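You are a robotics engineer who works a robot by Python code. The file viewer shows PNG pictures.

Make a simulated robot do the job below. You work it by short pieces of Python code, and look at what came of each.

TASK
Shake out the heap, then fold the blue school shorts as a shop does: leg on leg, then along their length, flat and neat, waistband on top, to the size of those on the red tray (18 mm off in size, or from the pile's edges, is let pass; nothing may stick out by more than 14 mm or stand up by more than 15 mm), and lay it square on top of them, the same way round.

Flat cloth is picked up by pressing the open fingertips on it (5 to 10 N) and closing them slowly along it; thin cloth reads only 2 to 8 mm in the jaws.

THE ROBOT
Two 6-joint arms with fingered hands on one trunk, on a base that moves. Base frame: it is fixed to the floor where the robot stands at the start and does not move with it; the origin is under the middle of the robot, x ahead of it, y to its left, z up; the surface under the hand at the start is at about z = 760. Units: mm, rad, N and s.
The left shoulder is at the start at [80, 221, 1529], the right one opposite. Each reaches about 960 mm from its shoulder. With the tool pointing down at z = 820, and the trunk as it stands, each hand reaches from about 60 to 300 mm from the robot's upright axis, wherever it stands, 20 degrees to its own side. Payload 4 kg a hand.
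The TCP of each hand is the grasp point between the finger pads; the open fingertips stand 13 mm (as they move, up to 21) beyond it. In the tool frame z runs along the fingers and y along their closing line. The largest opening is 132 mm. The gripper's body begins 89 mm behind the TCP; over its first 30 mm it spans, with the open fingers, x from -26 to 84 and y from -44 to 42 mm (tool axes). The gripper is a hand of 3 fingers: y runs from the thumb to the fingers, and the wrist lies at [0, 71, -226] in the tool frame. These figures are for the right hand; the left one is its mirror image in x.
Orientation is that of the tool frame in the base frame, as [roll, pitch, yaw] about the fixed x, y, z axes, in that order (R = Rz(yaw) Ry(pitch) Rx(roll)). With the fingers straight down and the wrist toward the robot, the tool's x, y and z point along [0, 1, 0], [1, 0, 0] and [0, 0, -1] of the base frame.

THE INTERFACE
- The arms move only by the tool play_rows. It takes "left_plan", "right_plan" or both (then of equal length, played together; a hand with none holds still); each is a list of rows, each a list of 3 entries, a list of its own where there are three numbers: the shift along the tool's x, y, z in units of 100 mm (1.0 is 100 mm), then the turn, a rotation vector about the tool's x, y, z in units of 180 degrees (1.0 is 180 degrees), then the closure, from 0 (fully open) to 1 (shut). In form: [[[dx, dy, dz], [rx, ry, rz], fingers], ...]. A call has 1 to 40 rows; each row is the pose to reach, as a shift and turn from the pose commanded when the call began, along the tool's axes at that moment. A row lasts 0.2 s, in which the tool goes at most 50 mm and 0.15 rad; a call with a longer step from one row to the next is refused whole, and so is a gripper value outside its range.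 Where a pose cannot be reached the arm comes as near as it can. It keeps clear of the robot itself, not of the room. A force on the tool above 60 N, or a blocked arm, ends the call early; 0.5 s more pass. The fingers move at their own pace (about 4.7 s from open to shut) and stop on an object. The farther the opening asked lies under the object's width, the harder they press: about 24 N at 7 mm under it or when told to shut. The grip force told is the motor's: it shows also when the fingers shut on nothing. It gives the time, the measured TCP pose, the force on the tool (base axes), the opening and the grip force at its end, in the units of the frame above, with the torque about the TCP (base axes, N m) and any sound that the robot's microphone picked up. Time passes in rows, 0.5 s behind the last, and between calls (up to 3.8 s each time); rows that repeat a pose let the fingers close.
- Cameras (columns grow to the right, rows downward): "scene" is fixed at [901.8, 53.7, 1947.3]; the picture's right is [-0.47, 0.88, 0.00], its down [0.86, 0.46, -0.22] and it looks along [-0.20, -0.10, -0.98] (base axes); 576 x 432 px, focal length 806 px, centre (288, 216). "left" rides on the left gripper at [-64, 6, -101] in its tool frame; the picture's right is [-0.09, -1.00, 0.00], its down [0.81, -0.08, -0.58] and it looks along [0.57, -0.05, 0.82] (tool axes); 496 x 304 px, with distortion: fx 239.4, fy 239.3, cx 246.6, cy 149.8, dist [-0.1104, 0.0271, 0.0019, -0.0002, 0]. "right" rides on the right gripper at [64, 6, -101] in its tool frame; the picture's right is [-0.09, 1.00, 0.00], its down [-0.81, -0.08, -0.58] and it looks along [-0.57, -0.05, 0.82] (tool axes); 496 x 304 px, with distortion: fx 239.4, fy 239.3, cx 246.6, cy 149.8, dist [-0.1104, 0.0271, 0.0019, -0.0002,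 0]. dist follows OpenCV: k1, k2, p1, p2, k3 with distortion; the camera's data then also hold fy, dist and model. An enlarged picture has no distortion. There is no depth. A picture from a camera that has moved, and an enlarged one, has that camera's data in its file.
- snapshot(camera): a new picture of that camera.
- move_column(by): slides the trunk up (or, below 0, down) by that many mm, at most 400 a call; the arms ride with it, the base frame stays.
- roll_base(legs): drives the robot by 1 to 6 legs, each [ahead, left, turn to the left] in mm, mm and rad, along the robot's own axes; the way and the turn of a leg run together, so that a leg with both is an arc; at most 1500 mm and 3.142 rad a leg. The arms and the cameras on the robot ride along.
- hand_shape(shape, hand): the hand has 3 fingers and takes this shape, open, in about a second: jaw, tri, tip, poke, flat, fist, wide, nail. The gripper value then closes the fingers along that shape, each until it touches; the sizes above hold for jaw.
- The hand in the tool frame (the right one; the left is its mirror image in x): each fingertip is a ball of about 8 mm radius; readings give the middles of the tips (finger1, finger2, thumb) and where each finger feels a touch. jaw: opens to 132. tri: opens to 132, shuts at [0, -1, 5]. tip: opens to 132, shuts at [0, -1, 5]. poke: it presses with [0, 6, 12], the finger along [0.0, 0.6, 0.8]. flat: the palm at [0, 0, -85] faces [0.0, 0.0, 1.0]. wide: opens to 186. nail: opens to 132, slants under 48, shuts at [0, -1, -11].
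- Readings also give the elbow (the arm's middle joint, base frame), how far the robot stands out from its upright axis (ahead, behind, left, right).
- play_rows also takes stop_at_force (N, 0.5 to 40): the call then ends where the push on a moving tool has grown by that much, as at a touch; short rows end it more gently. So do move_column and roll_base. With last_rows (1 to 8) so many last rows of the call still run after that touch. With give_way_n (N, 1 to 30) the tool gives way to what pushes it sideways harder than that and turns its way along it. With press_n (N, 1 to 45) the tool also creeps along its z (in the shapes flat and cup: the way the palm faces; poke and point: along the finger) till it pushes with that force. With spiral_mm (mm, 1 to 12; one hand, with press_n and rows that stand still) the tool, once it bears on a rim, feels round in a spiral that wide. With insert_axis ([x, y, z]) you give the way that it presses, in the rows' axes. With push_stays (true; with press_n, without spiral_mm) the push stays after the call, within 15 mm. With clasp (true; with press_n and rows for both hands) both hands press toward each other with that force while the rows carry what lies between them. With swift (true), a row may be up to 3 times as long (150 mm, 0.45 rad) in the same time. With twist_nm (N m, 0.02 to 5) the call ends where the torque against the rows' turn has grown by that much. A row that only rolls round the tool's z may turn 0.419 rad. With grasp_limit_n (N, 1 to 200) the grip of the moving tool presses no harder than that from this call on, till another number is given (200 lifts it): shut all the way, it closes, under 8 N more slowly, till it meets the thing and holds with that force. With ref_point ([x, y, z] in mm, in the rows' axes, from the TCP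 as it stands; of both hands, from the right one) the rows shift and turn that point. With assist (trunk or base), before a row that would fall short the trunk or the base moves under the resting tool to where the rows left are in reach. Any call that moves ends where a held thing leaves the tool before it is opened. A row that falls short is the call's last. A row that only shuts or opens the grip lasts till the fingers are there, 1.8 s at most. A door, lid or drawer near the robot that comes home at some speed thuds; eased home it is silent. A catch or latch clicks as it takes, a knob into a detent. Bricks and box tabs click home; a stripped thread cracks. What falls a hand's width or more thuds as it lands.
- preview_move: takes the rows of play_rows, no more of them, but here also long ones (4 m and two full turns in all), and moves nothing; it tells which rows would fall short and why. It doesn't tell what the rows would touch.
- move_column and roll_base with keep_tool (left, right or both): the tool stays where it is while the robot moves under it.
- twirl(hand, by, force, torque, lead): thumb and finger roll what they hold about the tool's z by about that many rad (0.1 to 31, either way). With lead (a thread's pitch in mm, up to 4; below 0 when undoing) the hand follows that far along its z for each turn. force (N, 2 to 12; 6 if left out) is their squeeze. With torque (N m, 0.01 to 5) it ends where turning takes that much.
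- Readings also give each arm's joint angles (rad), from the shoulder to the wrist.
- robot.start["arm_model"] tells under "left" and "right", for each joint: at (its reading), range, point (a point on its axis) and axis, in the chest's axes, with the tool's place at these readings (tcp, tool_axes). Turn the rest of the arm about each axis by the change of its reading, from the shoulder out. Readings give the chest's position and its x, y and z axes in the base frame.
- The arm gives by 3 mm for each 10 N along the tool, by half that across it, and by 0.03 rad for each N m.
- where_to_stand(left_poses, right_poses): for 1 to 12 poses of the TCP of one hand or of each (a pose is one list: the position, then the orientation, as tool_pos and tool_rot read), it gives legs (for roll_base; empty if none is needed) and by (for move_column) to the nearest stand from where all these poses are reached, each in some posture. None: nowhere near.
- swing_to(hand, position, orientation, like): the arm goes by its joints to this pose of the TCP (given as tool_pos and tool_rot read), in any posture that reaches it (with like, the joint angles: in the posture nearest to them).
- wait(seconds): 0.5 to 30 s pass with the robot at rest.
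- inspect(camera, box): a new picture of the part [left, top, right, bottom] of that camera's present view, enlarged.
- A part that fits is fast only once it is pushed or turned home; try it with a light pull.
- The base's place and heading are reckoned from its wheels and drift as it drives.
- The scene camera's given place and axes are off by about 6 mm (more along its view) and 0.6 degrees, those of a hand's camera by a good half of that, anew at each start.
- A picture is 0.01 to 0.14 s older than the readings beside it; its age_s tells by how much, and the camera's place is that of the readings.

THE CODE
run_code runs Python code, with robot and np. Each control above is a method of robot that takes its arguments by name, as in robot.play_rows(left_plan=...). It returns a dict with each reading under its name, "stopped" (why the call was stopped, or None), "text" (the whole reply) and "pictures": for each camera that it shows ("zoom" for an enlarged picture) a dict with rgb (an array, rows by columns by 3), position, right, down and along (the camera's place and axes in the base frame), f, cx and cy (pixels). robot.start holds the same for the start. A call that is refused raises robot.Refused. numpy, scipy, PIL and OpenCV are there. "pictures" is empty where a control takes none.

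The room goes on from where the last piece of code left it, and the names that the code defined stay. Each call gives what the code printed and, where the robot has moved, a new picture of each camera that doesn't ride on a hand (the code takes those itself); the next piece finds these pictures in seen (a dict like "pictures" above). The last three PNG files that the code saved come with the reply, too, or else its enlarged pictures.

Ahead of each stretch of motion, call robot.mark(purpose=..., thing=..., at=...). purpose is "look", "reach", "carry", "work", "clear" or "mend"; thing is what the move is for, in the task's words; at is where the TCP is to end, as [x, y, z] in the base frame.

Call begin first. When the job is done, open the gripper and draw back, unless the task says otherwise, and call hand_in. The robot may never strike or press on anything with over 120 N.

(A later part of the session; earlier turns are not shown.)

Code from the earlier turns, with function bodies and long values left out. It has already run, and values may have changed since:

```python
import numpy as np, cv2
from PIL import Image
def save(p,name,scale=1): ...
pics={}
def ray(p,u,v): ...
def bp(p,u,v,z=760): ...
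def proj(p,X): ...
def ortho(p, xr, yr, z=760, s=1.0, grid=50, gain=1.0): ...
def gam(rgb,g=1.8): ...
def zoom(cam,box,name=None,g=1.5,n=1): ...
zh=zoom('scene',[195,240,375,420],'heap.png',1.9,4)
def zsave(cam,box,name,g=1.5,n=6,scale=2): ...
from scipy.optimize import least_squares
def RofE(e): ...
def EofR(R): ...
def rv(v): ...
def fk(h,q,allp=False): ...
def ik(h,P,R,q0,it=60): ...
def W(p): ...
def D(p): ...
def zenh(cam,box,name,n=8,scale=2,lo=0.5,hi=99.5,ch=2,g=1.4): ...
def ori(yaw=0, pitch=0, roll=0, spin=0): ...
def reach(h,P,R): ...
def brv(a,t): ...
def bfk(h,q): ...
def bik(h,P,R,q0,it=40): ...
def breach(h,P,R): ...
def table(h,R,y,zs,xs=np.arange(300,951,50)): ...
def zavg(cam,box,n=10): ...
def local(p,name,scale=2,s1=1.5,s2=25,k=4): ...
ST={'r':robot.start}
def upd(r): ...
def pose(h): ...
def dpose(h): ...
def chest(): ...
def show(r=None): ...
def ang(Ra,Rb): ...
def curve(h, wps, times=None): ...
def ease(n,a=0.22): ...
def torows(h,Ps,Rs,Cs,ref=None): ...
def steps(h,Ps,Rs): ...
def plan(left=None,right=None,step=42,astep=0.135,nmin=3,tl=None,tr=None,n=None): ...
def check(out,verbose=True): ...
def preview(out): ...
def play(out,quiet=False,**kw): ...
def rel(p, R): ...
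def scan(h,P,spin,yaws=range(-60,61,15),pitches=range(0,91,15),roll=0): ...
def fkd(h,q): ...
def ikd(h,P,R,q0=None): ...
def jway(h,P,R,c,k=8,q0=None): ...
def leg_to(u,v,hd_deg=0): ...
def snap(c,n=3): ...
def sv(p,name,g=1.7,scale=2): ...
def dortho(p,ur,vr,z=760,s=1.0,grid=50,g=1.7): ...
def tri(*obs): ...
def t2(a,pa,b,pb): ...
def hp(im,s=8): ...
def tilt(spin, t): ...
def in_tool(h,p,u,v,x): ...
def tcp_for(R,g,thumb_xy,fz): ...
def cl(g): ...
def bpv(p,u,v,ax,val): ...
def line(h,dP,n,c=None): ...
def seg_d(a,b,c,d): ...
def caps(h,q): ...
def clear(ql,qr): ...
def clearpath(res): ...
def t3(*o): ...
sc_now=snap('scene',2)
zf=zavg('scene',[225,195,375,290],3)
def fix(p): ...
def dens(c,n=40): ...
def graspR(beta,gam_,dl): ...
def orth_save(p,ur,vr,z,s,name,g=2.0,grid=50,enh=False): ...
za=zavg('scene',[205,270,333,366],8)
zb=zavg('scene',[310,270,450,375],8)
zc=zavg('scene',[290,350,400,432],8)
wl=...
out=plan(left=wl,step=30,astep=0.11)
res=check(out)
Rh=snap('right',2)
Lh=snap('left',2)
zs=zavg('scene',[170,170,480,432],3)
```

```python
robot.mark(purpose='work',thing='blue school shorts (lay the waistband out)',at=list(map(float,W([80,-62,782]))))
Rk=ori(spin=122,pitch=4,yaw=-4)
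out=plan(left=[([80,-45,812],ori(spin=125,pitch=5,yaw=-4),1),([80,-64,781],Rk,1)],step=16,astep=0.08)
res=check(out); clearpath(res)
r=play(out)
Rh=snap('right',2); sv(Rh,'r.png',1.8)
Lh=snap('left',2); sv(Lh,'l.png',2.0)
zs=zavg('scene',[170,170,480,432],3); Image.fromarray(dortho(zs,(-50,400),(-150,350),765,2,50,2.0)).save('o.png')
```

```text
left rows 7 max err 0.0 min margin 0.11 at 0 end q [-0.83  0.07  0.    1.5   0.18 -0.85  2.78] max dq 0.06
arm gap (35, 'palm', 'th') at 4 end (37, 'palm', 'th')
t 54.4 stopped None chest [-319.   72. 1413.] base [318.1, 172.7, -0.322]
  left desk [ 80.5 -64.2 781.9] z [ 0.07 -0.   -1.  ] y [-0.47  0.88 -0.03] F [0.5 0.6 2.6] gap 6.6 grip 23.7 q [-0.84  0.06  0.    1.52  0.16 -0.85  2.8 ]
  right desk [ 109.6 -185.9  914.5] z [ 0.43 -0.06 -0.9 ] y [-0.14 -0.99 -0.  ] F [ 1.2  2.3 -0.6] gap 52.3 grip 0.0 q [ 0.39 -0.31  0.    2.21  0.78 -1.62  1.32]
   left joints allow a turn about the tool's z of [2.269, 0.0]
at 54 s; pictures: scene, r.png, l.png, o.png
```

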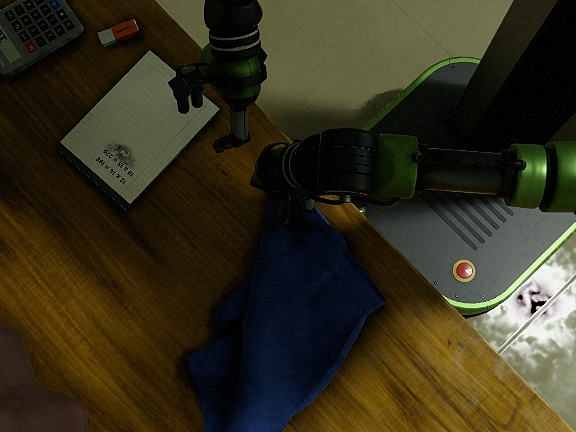

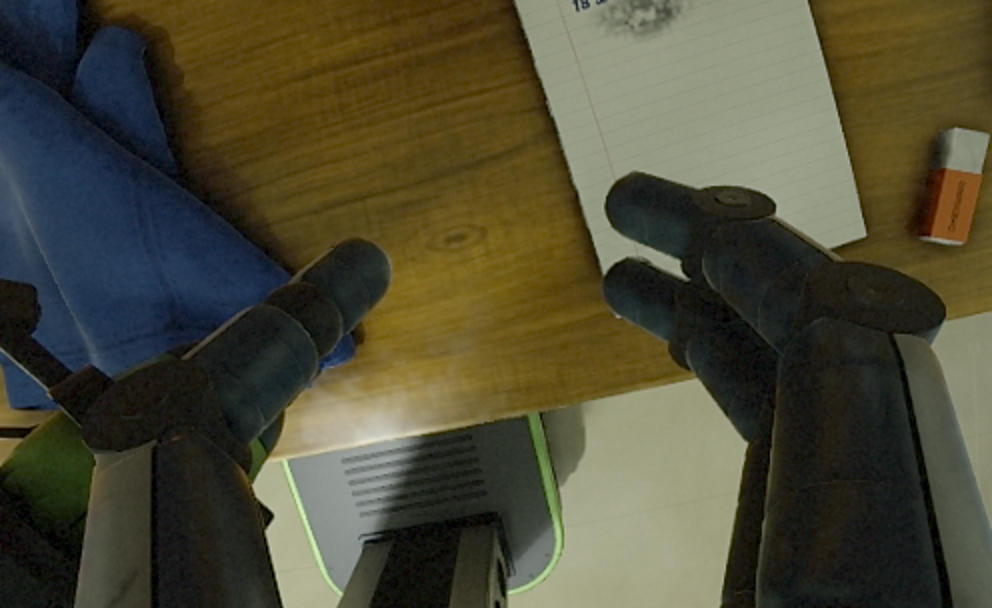

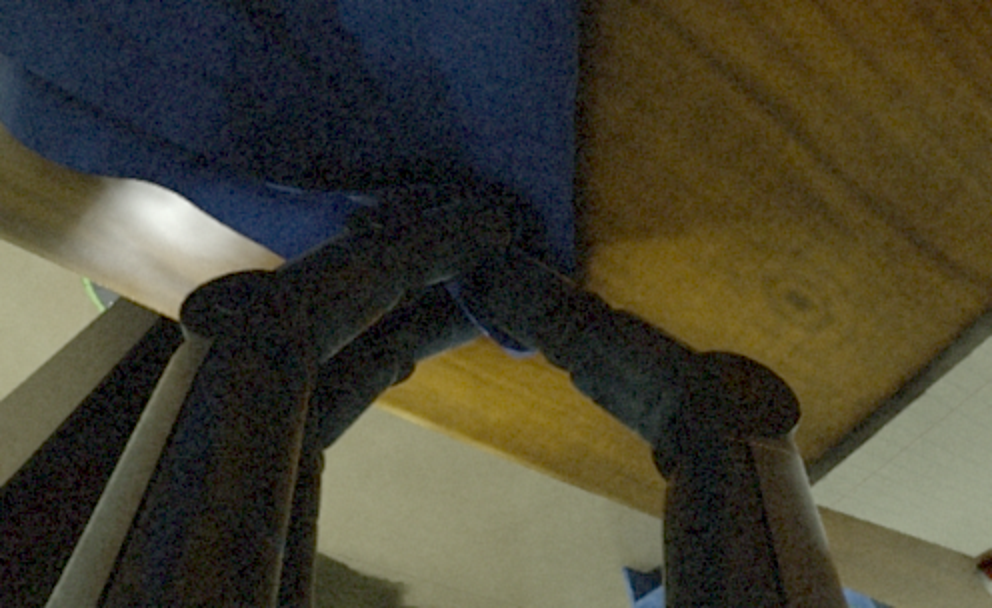

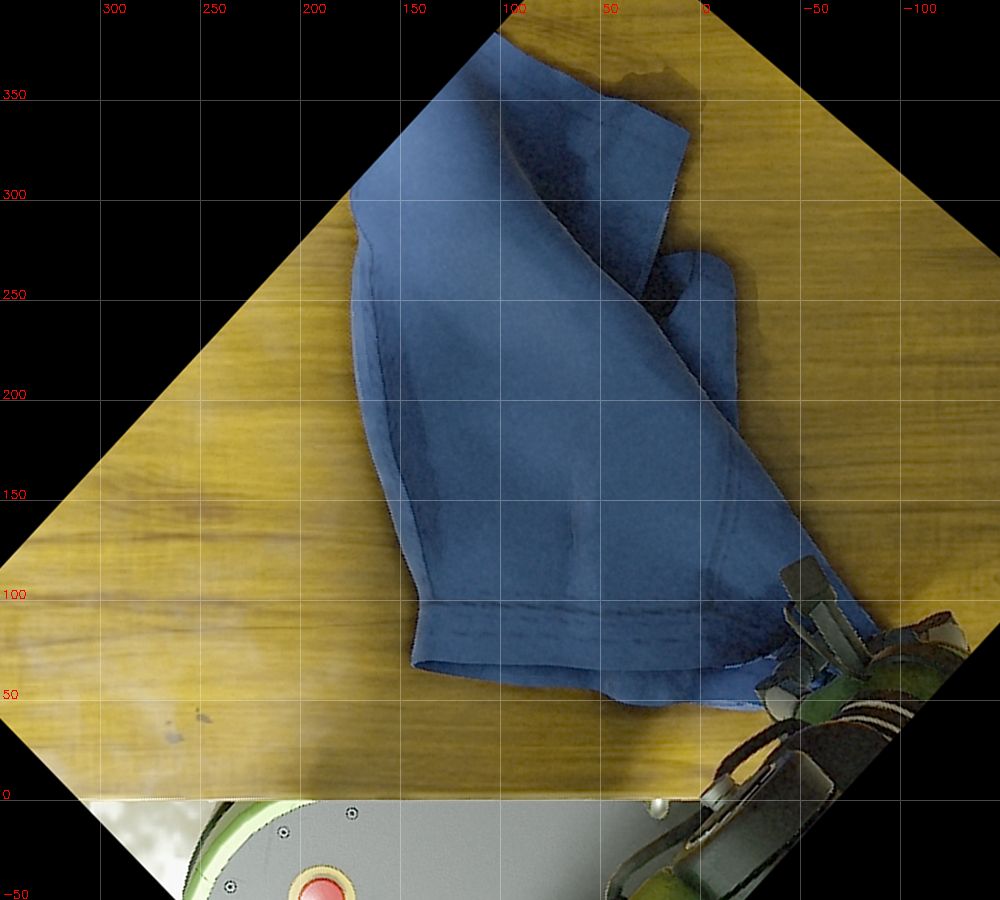

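```python
robot.mark(purpose='clear',thing='right waistband corner of the blue school shorts',at=list(map(float,W([80,-60,840]))))
P,R=dpose('left')
gs=[12,18,24,30,36,40]; 
play({'left':(np.array([P+[0,0,z] for z in (0,0,1,3,8,16)]),np.array([R]*6),np.array([cl(g) for g in gs]))},quiet=True)
robot.mark(purpose='reach',thing='left waistband corner of the blue school shorts',at=list(map(float,W([88,135,776]))))
out=plan(left=[([80,-52,850],R,cl(44)),([80,50,875],ori(spin=118,pitch=6),cl(44)),([84,150,850],ori(spin=115,pitch=6),cl(44))],step=36,astep=0.1)
res=check(out); clearpath(res)
r=play(out)
Rh=snap('right',2); sv(Rh,'r.png',1.8)
Lh=snap('left',2); sv(Lh,'l.png',2.0)
zs=zavg('scene',[220,160,400,295],4); Image.fromarray(dortho(zs,(0,220),(-160,100),765,4,20,2.0)).save('o.png')
```

```text
left rows 11 max err 0.0 min margin 0.19 at 1 end q [-0.29 -0.24  0.    2.01  0.52 -1.22  2.21] max dq 0.11
arm gap (19, 'palm', 'th') at 1 end (216, 'th', 'th')
t 59.7 stopped None chest [-320.   72. 1413.] base [318.1, 172.6, -0.322]
  left desk [ 83.6 149.9 850.3] z [ 0.1  -0.   -0.99] y [-0.42  0.91 -0.05] F [-0.3 -0.4  1. ] gap 44.5 grip 0.1 q [-0.29 -0.26  0.    2.03  0.52 -1.22  2.21]
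  right desk [ 109.5 -185.5  914.6] z [ 0.43 -0.06 -0.9 ] y [-0.14 -0.99 -0.  ] F [ 1.2  2.4 -0.7] gap 52.3 grip 0.1 q [ 0.39 -0.31  0.    2.21  0.78 -1.62  1.32]
   left joints allow a turn about the tool's z of [1.222, -0.524]
at 60 s; pictures: scene, r.png, l.png, o.png
```

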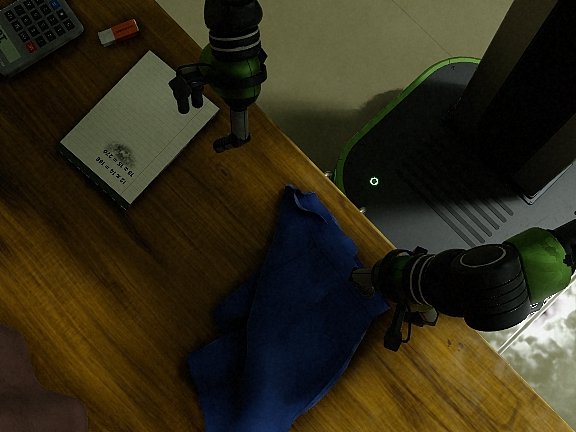

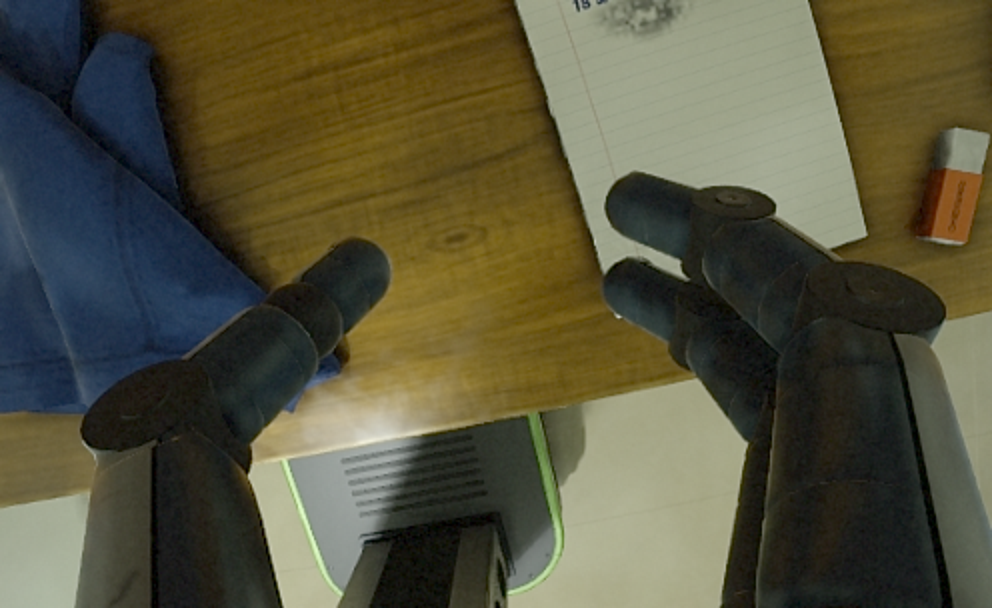

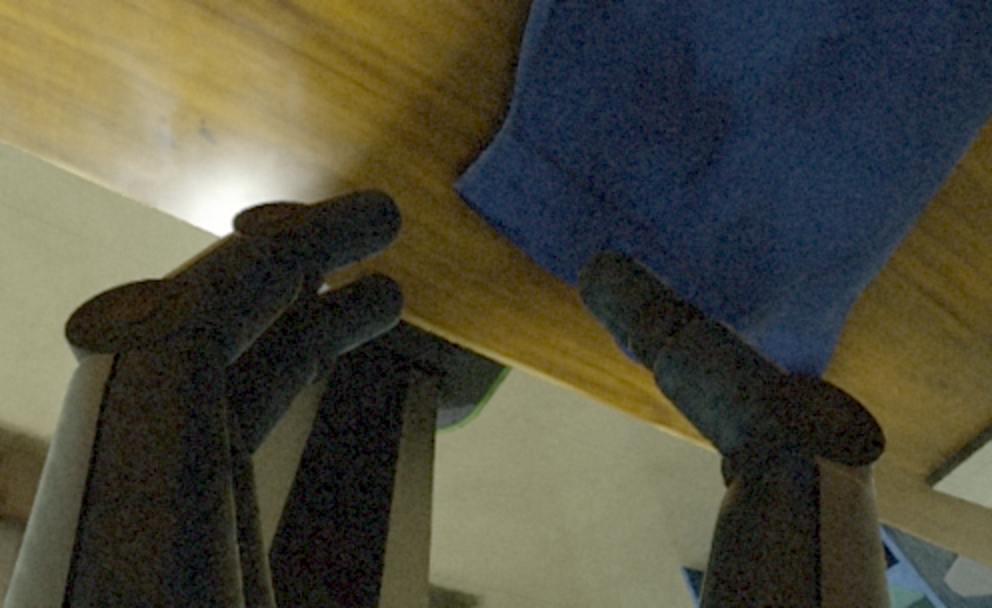

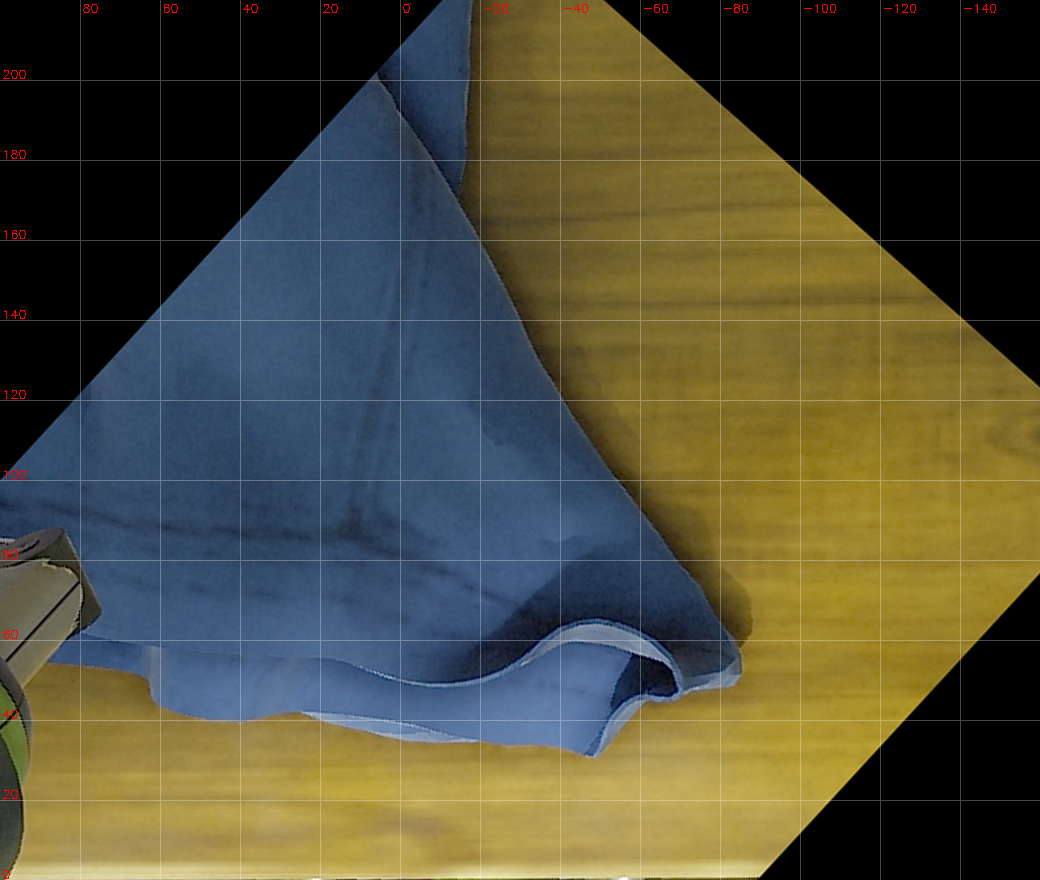

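```python
zs1=zavg('scene',[265,170,361,242],6); sv(zs1,'s.png',2.2)
zr0=zavg('right',[110,140,210,220],4)
robot.mark(purpose='reach',thing='right waistband corner of the blue school shorts',at=list(map(float,W([55,-72,785]))))
out=plan(right=[([66,-92,858],ori(spin=-108,pitch=4),cl(56))],step=25,astep=0.09)
res=check(out); clearpath(res); print(robot.preview_move(**{h+'_plan':torows(h,*o) for h,o in out.items()})['text'])
r=play(out)
R3=snap('right',2); sv(R3,'r.png',1.8)
zr=zavg('right',[150,50,330,210],4); sv(zr,'zr.png',2.0)
```

```text
right rows 7 max err 0.0 min margin 0.37 at 0 end q [ 0.05 -0.29  0.    2.08  0.67 -1.52  1.88] max dq 0.10
arm gap (120, 'th', 'th') at 6 end (120, 'th', 'th')
every row is in reach
right fingertips at the last pose, as now bent (base frame): [[622.0, -143.0, 853.0], [603.0, -129.0, 852.0], [654.0, -81.0, 855.0]]
t 61.5 stopped None chest [-320.   72. 1413.] base [318.1, 172.7, -0.322]
  left desk [ 83.9 150.  850.4] z [ 0.1  -0.   -0.99] y [-0.42  0.91 -0.05] F [-0.3 -0.2  0.7] gap 44.5 grip 0.1 q [-0.3  -0.26  0.    2.03  0.52 -1.22  2.22]
  right desk [ 65.9 -92.2 857.6] z [ 0.07 -0.01 -1.  ] y [-0.31 -0.95 -0.02] F [ 1.  -0.5 -0.3] gap 55.0 grip 0.1 q [ 0.05 -0.3   0.    2.09  0.66 -1.52  1.88]
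   right joints allow a turn about the tool's z of [0.873, -0.698]
at 62 s; pictures: scene, s.png, r.png, zr.png
```

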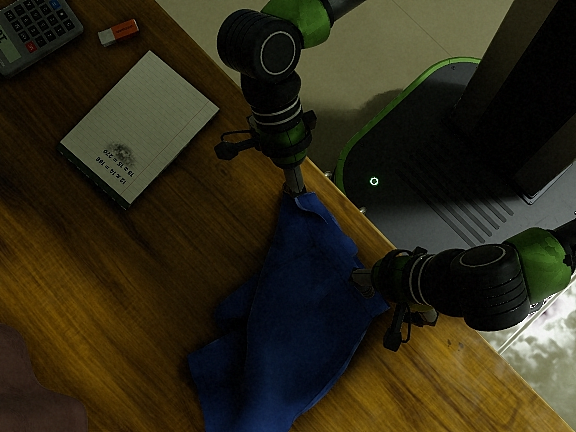

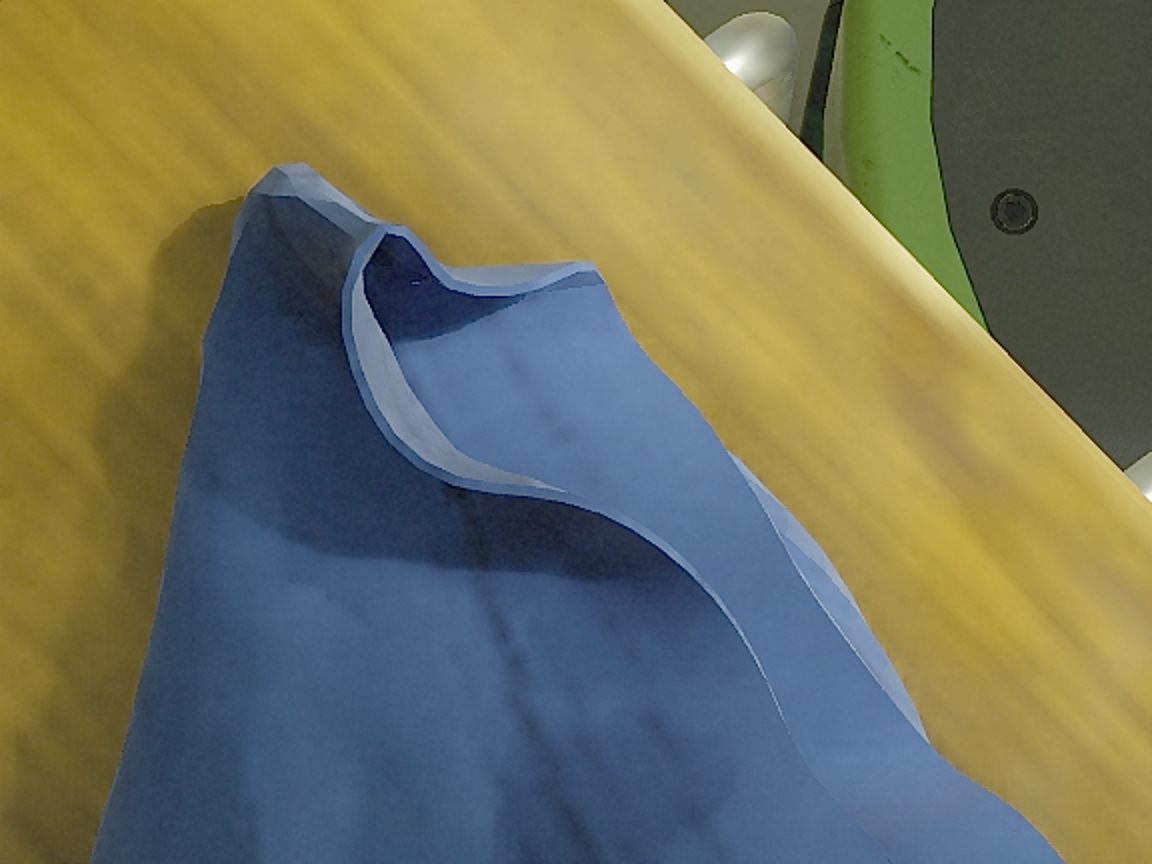

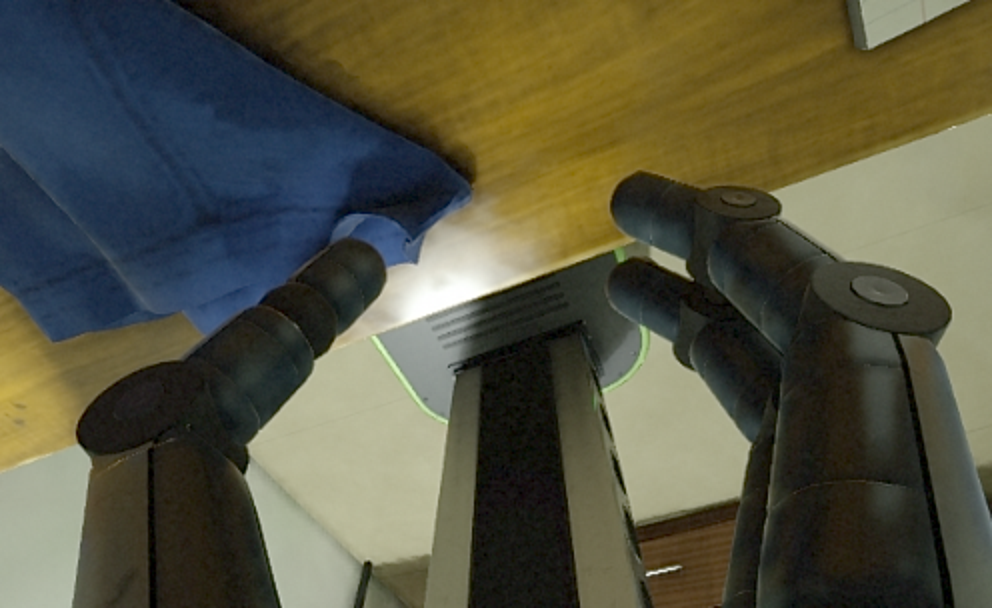

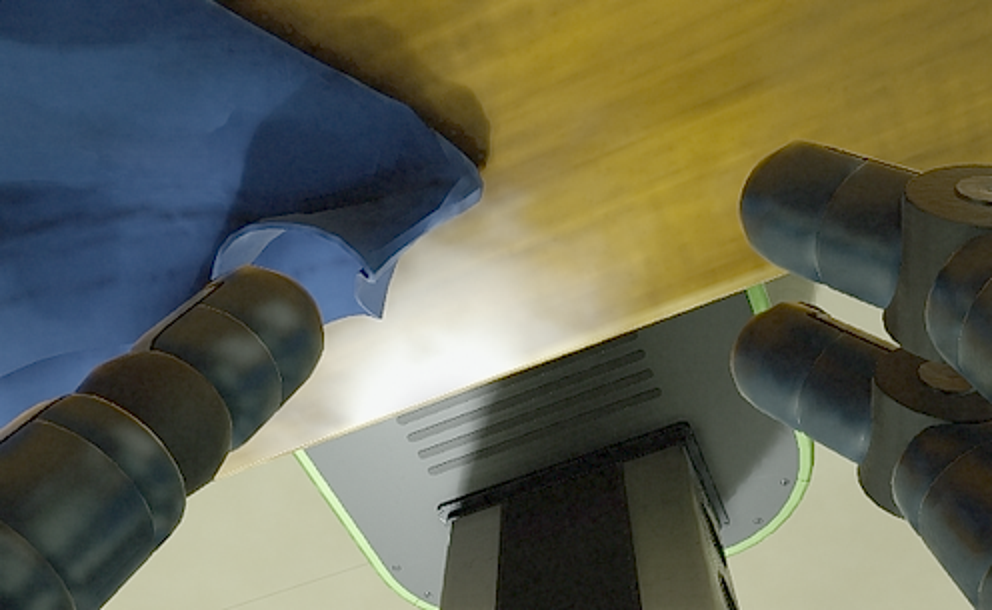

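```python
zl=zavg('left',[180,30,350,170],6); sv(zl,'zl.png',2.1)
zsp=zavg('left',[50,35,135,90],6); sv(zsp,'sp.png',1.3)
zsp2=zavg('scene',[410,310,506,382],6); sv(zsp2,'sp2.png',1.5)
```

```text
at 62 s; pictures: zl.png, sp.png, sp2.png
```

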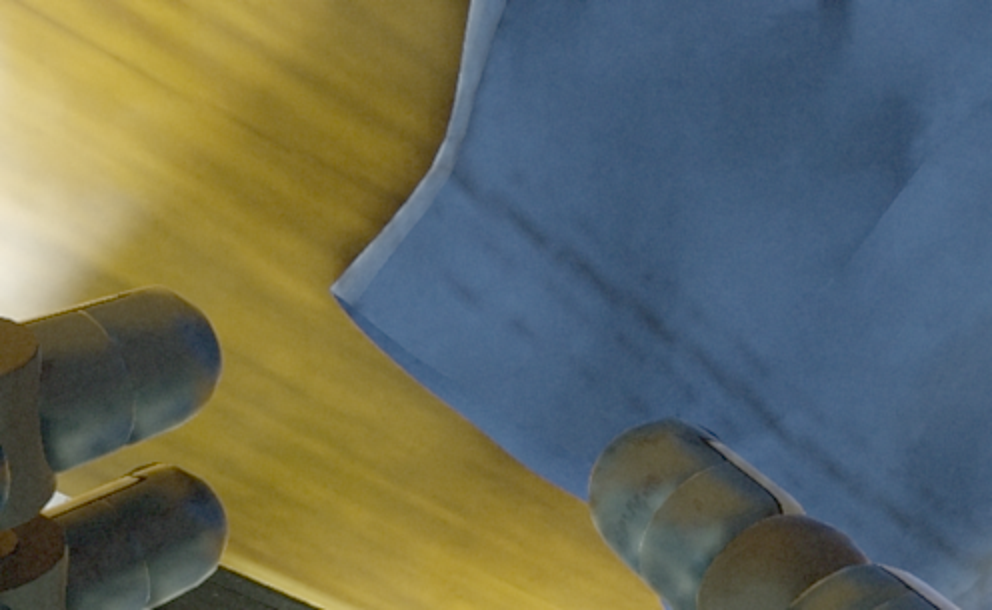

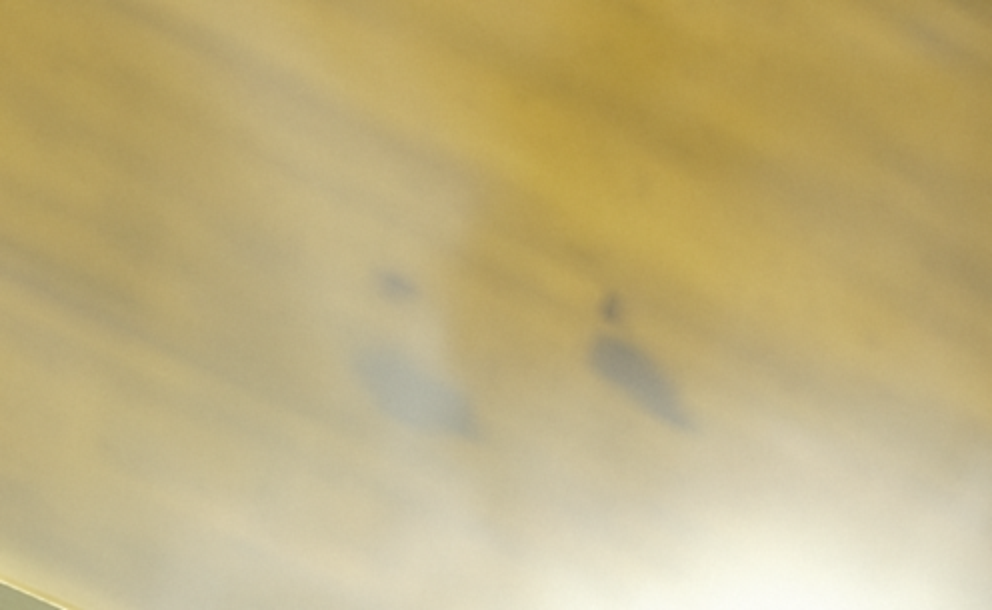

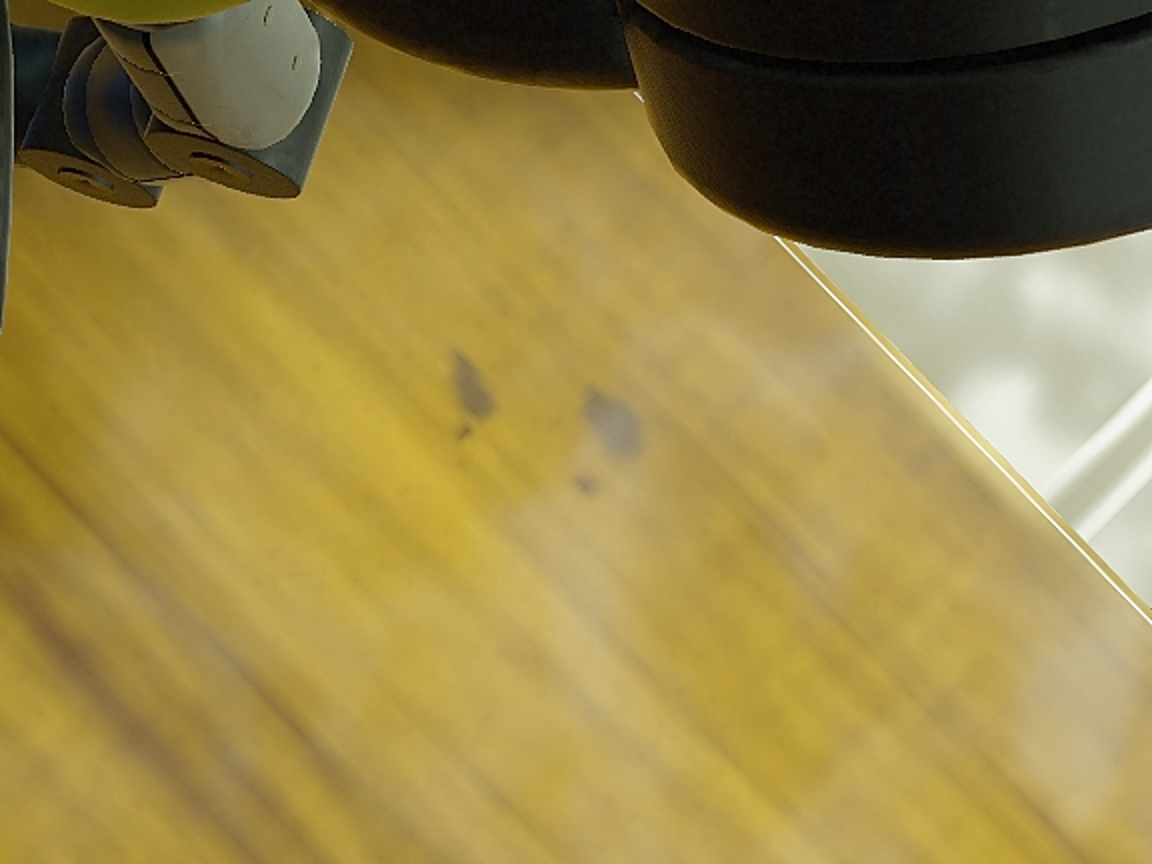

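```python
cal=[(bp(zsp,611/2,307/2,761),zsp2,463/2,433/2,1),(bp(zsp,397/2,286/2,761),zsp2,585/2,484/2,1),
     (W([119,-160,761]),pics['scene'],225,173,0.7),(W([173.3,166.3,776.2]),zh,436,284,1),(W([249.4,111,809]),zh,279,294,0.5),
     (W([268.9,-216.2,768]),pics['scene'],127,208,0.4),(W([188,7.6,1080.1]),zf,107,222.5,0.7),(W([138.8,77.4,1067.9]),zf,398.5,292.5,0.7)]
print('pad near corner',D(bp(R3,431,24,763)),D(bp(sc_now,219,109,763)))
for X,p,u,v,w in cal: print(D(X).round(1),(D(X)-D(bp(p,u,v,X[2]))).round(1))
def adj(p,x):
    q=dict(p); R=rv(x[3:]/1000)
    q['position']=np.array(p['position'])+x[:3]
    for k in ('right','down','along'): q[k]=R@np.array(p[k])
    return q
def resid(x): return np.r_[np.concatenate([w*(bp(adj(p,x),u,v,X[2])-X)[:2] for X,p,u,v,w in cal]),x[:3]/8,x[3:]/12]
XS=least_squares(resid,np.zeros(6)).x; print(XS.round(2),resid(XS).round(1))
def fix(p):
    if p.get('fixed'): return p
    q=adj(p,XS); q['fixed']=True; return q
zs1f=fix(zs1)
for nm,a,b in [('seam top',(388,228),(372,277)),('seam knee',(288,166),(482,188)),('low corner',(595,266),(381,317)),('arch',(400,445),(290,224))]:
    print(nm,t3((zs1f,a),(zr,b)))
print('C2',t3((fix(zsL:=zavg('scene',[340,270,436,342],3)),(0,0)),(zl,(332,290))) if 0 else D(bp(zl,166,145,770)).round(1), 'band end',D(bp(zl,224,85,770)).round(1))
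sv(zavg('scene',[340,270,436,342],3),'s.png',2.2)
```

```text
pad near corner [  59.14657756 -243.41526116  763.        ] [  48.45267372 -246.50953467  763.        ]
[ 52.6 257.5 761. ] [8.  5.1 0. ]
[ 46.1 272.  761. ] [8.  5.2 0. ]
[ 119. -160.  761.] [9.  3.6 0. ]
[173.3 166.3 776.2] [6.2 1.9 0. ]
[249.4 111.  809. ] [8.7 4.5 0. ]
[ 268.9 -216.2  768. ] [13.3  4.6  0. ]
[ 188.     7.6 1080.1] [4.3 5.9 0. ]
[ 138.8   77.4 1067.9] [4.1 5.7 0. ]
[-1.63  8.89  2.67 -5.94 -9.    2.39] [-0.6 -0.7 -0.7 -0.9 -0.3  0.3  2.2  2.  -0.5  0.2 -1.9  0.2  0.1 -0.7
  0.2 -0.6 -0.2  1.1  0.3 -0.5 -0.8  0.2]
seam top (array([ 62.9, -57.9, 802.5]), [1.5, 1.5])
seam knee (array([ 60.8, -78.9, 767.8]), [1.7, 1.7])
low corner (array([ 41.4, -42.7, 769.7]), [1.6, 1.6])
arch (array([ 76. , -40.4, 784.1]), [0.0, 0.0])
C2 [ 78.4 158.7 770. ] band end [107.9 150.8 770. ]
at 62 s; pictures: s.png
```

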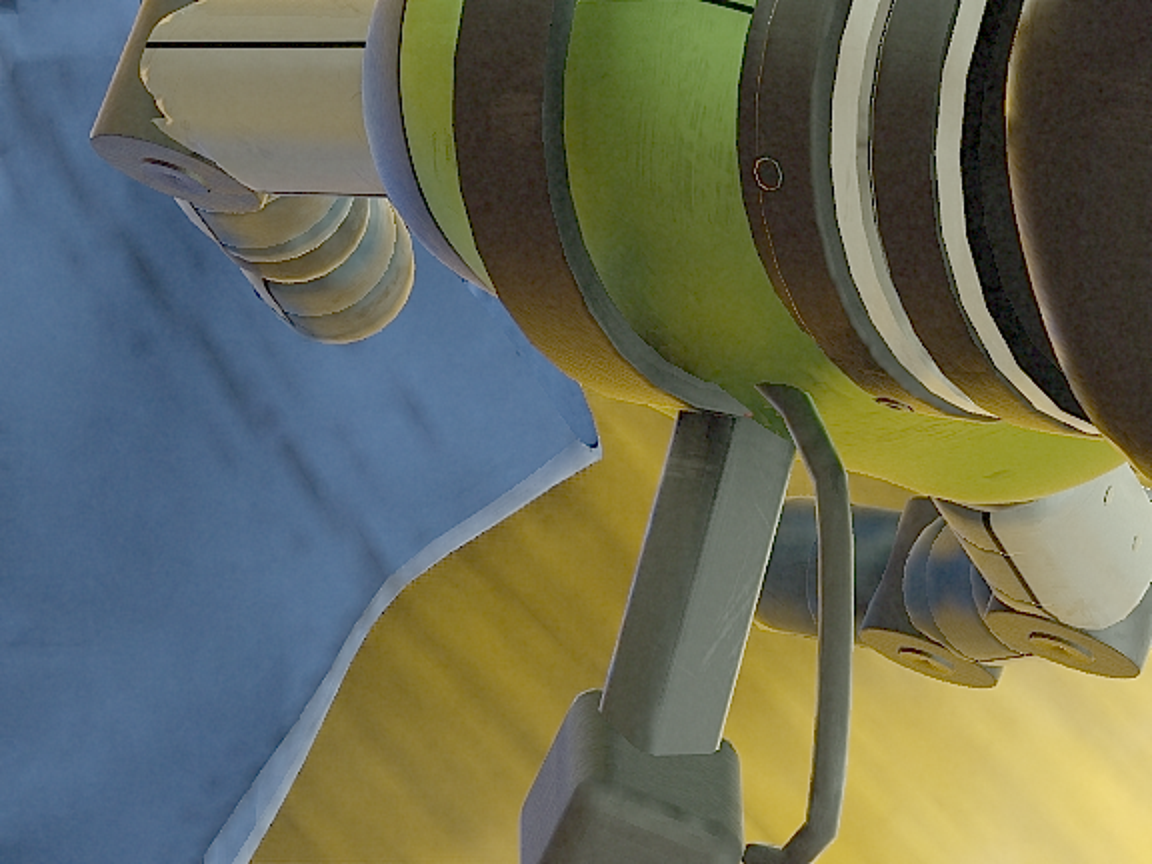

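```python
zsL=fix(zavg('scene',[340,270,436,342],3))
print(t3((zsL,(602,455)),(zl,(331,290))),t3((zsL,(384,583)),(zl,(450,172))))
RR_=ori(spin=-147); PRg=np.array([64,-61,785.])
RL_=tilt(122,4); TL=(101,130); PLg=tcp_for(RL_,38,TL,779); print(PLg)
out=plan(left=[(PLg+[0,3,25],tilt(120,2),cl(40)),(PLg,RL_,cl(38))],right=[(PRg+[0,-6,42],ori(spin=-142),cl(42)),(PRg,RR_,cl(40))],step=18,astep=0.11)
res=check(out); clearpath(res); print(robot.preview_move(**{h+'_plan':torows(h,*o) for h,o in out.items()})['text'])
```

```text
(array([ 77.7, 159. , 768.8]), [0.4, 0.4]) (array([109.4, 152.5, 782.7]), [0.1, 0.1])
[ 86.2546017  153.59757005 786.05680656]
left rows 15 max err 0.0 min margin 0.55 at 0 end q [-0.24 -0.23  0.    1.81  0.59 -1.07  2.21] max dq 0.02
right rows 15 max err 0.0 min margin 0.34 at 14 end q [-0.18 -0.34  0.    1.92  0.3  -0.94  2.66] max dq 0.08
arm gap (118, 'th', 'th') at 13 end (118, 'th', 'th')
every row is in reach
left fingertips at the last pose, as now bent (base frame): [[737.0, 149.0, 779.0], [714.0, 143.0, 779.0], [739.0, 87.0, 784.0]]
right fingertips at the last pose, as now bent (base frame): [[609.0, -99.0, 780.0], [603.0, -76.0, 780.0], [676.0, -70.0, 782.0]]
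at 62 s; pictures: scene, 364_zoom.png, 365_zoom.png, 366_zoom.png
```

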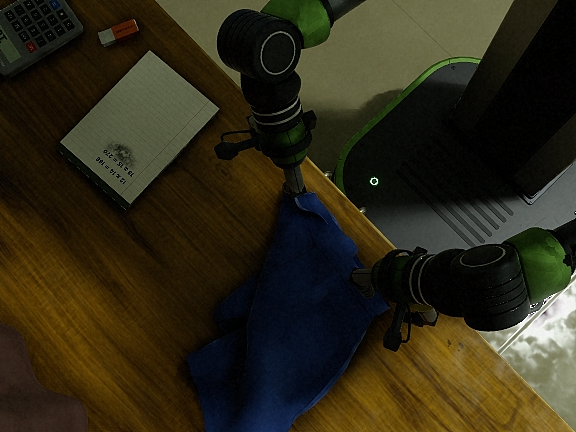

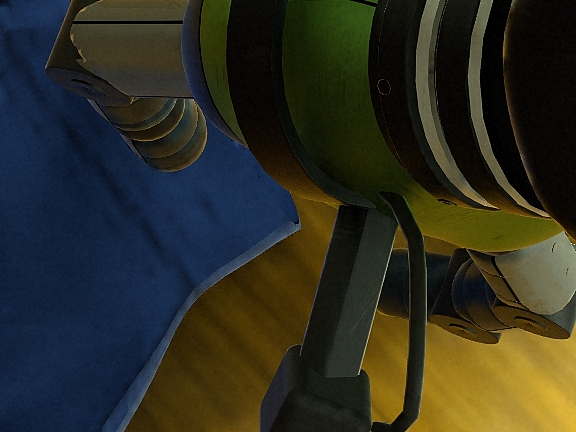

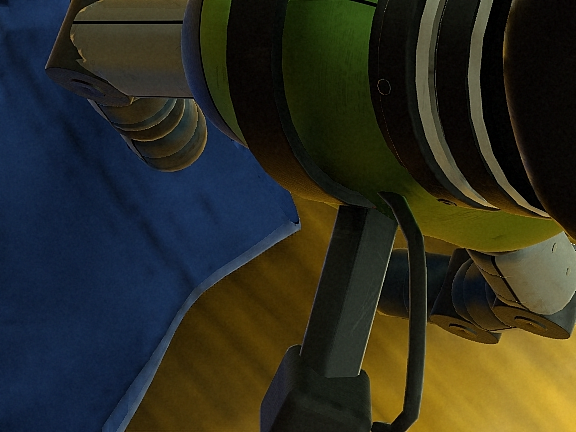

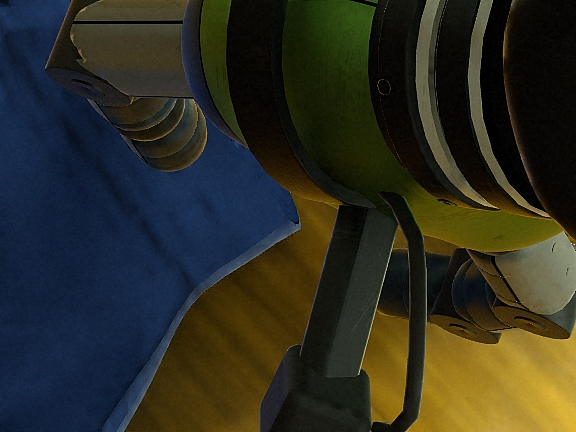

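```python
RL_=tilt(112,14); TL=(100,129); PLg=tcp_for(RL_,38,TL,770.5); print(PLg)
out=plan(left=[(PLg+[0,3,28],tilt(113,10),cl(40)),(PLg,RL_,cl(38))],right=[(PRg+[0,-6,42],ori(spin=-142),cl(42)),(PRg,RR_,cl(40))],step=18,astep=0.11)
res=check(out); clearpath(res)
r=play(out)
zl=zavg('left',[170,70,340,200],4); sv(zl,'zl.png',2.1)
zr=zavg('right',[160,70,330,200],4); sv(zr,'zr.png',2.0)
```

```text
[ 89.58734747 154.77221939 782.02904458]
left rows 15 max err 0.0 min margin 0.55 at 0 end q [-0.1  -0.23  0.    1.74  0.9  -1.16  1.82] max dq 0.04
right rows 15 max err 0.0 min margin 0.34 at 14 end q [-0.18 -0.34  0.    1.92  0.3  -0.94  2.66] max dq 0.08
arm gap (121, 'th', 'th') at 0 end (125, 'th', 'th')
t 64.9 stopped None chest [-320.   72. 1413.] base [318.1, 172.7, -0.322]
  left desk [ 89.7 155.  782.3] z [ 0.09 -0.22 -0.97] y [-0.37  0.9  -0.24] F [-0.5  0.5  1.2] gap 38.2 grip 0.1 q [-0.1  -0.24  0.    1.76  0.9  -1.16  1.82]
  right desk [ 64.5 -61.  785.9] z [-0.  0. -1.] y [-0.84 -0.55 -0.  ] F [ 0.6  0.  -0.2] gap 40.6 grip 0.0 q [-0.18 -0.35  0.    1.93  0.31 -0.94  2.66]
   left joints allow a turn about the tool's z of [1.396, -0.698]
   right joints allow a turn about the tool's z of [0.175, -1.745]
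at 65 s; pictures: scene, zl.png, zr.png
```

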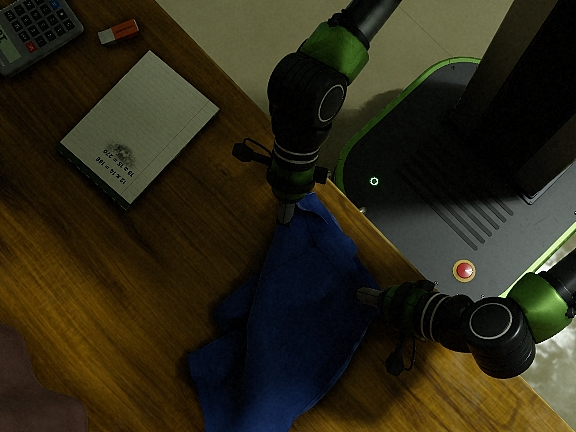

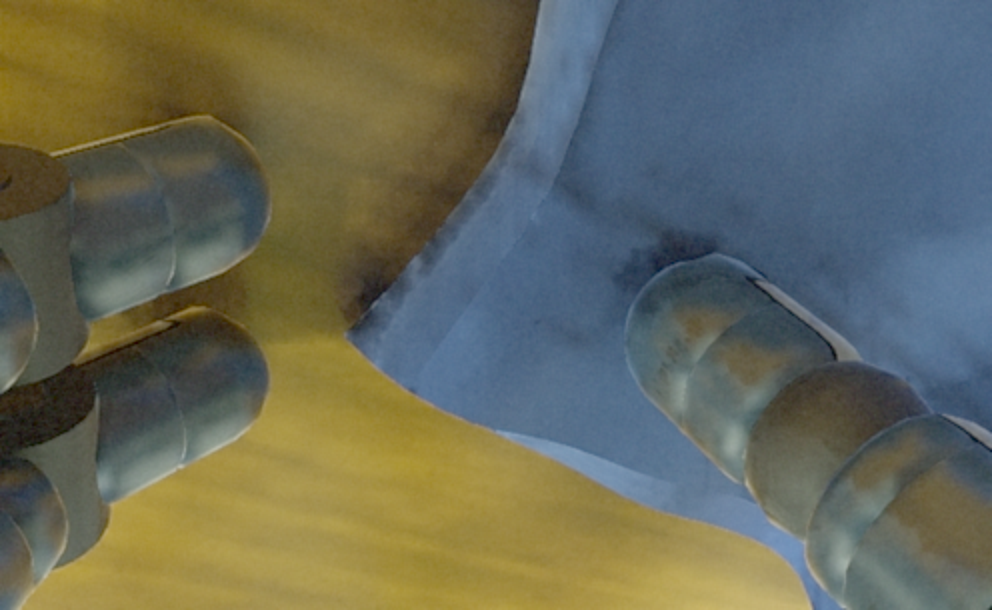

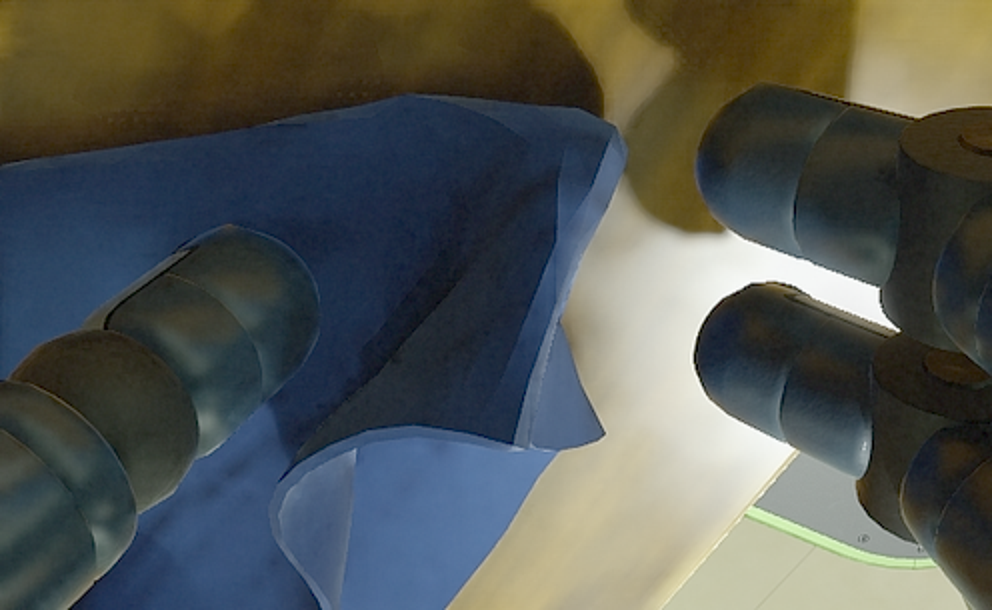

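```python
gs=np.array([35,31,27,23,19,15,11,7,3,0,0,0.]); ts=np.interp(gs,[0,15,38],[7,10,14])
Rs=np.array([tilt(112,t) for t in ts]); Ps=np.array([tcp_for(Rk,g,np.array(TL)+np.array([-0.37,0.93])*(38-g)*0.08,769) for Rk,g in zip(Rs,gs)])
P,R=dpose('right'); Pr=np.array([PRg+np.array([0,1.5,-1.5])*(38-g)/38 for g in gs])
r=play({'left':(Ps,Rs,cl(gs)),'right':(Pr,np.array([RR_]*len(gs)),cl(gs))})
zl=zavg('left',[170,70,340,200],4); sv(zl,'zl.png',2.1)
zr=zavg('right',[160,70,330,200],4); sv(zr,'zr.png',2.0)
```

```text
t 67.6 stopped None chest [-320.   72. 1413.] base [318.1, 172.7, -0.322]
  left desk [ 95.8 140.5 775. ] z [ 0.05 -0.11 -0.99] y [-0.37  0.92 -0.12] F [-1.1  1.   1.7] gap 10.1 grip 23.8 q [-0.22 -0.19  0.    1.73  0.74 -1.13  1.98]
  right desk [ 63.9 -59.7 783.3] z [-0.  0. -1.] y [-0.84 -0.55 -0.  ] F [ 0.8 -1.2 -0.1] gap 8.2 grip 24.1 q [-0.18 -0.35  0.    1.92  0.31 -0.93  2.66]
   left_mean force [-0.45, 1.21, 1.73]
   right_mean force [0.58, -1.41, -0.04]
   left joints allow a turn about the tool's z of [1.396, -0.698]
   right joints allow a turn about the tool's z of [0.175, -1.745]
at 68 s; pictures: scene, zl.png, zr.png
```

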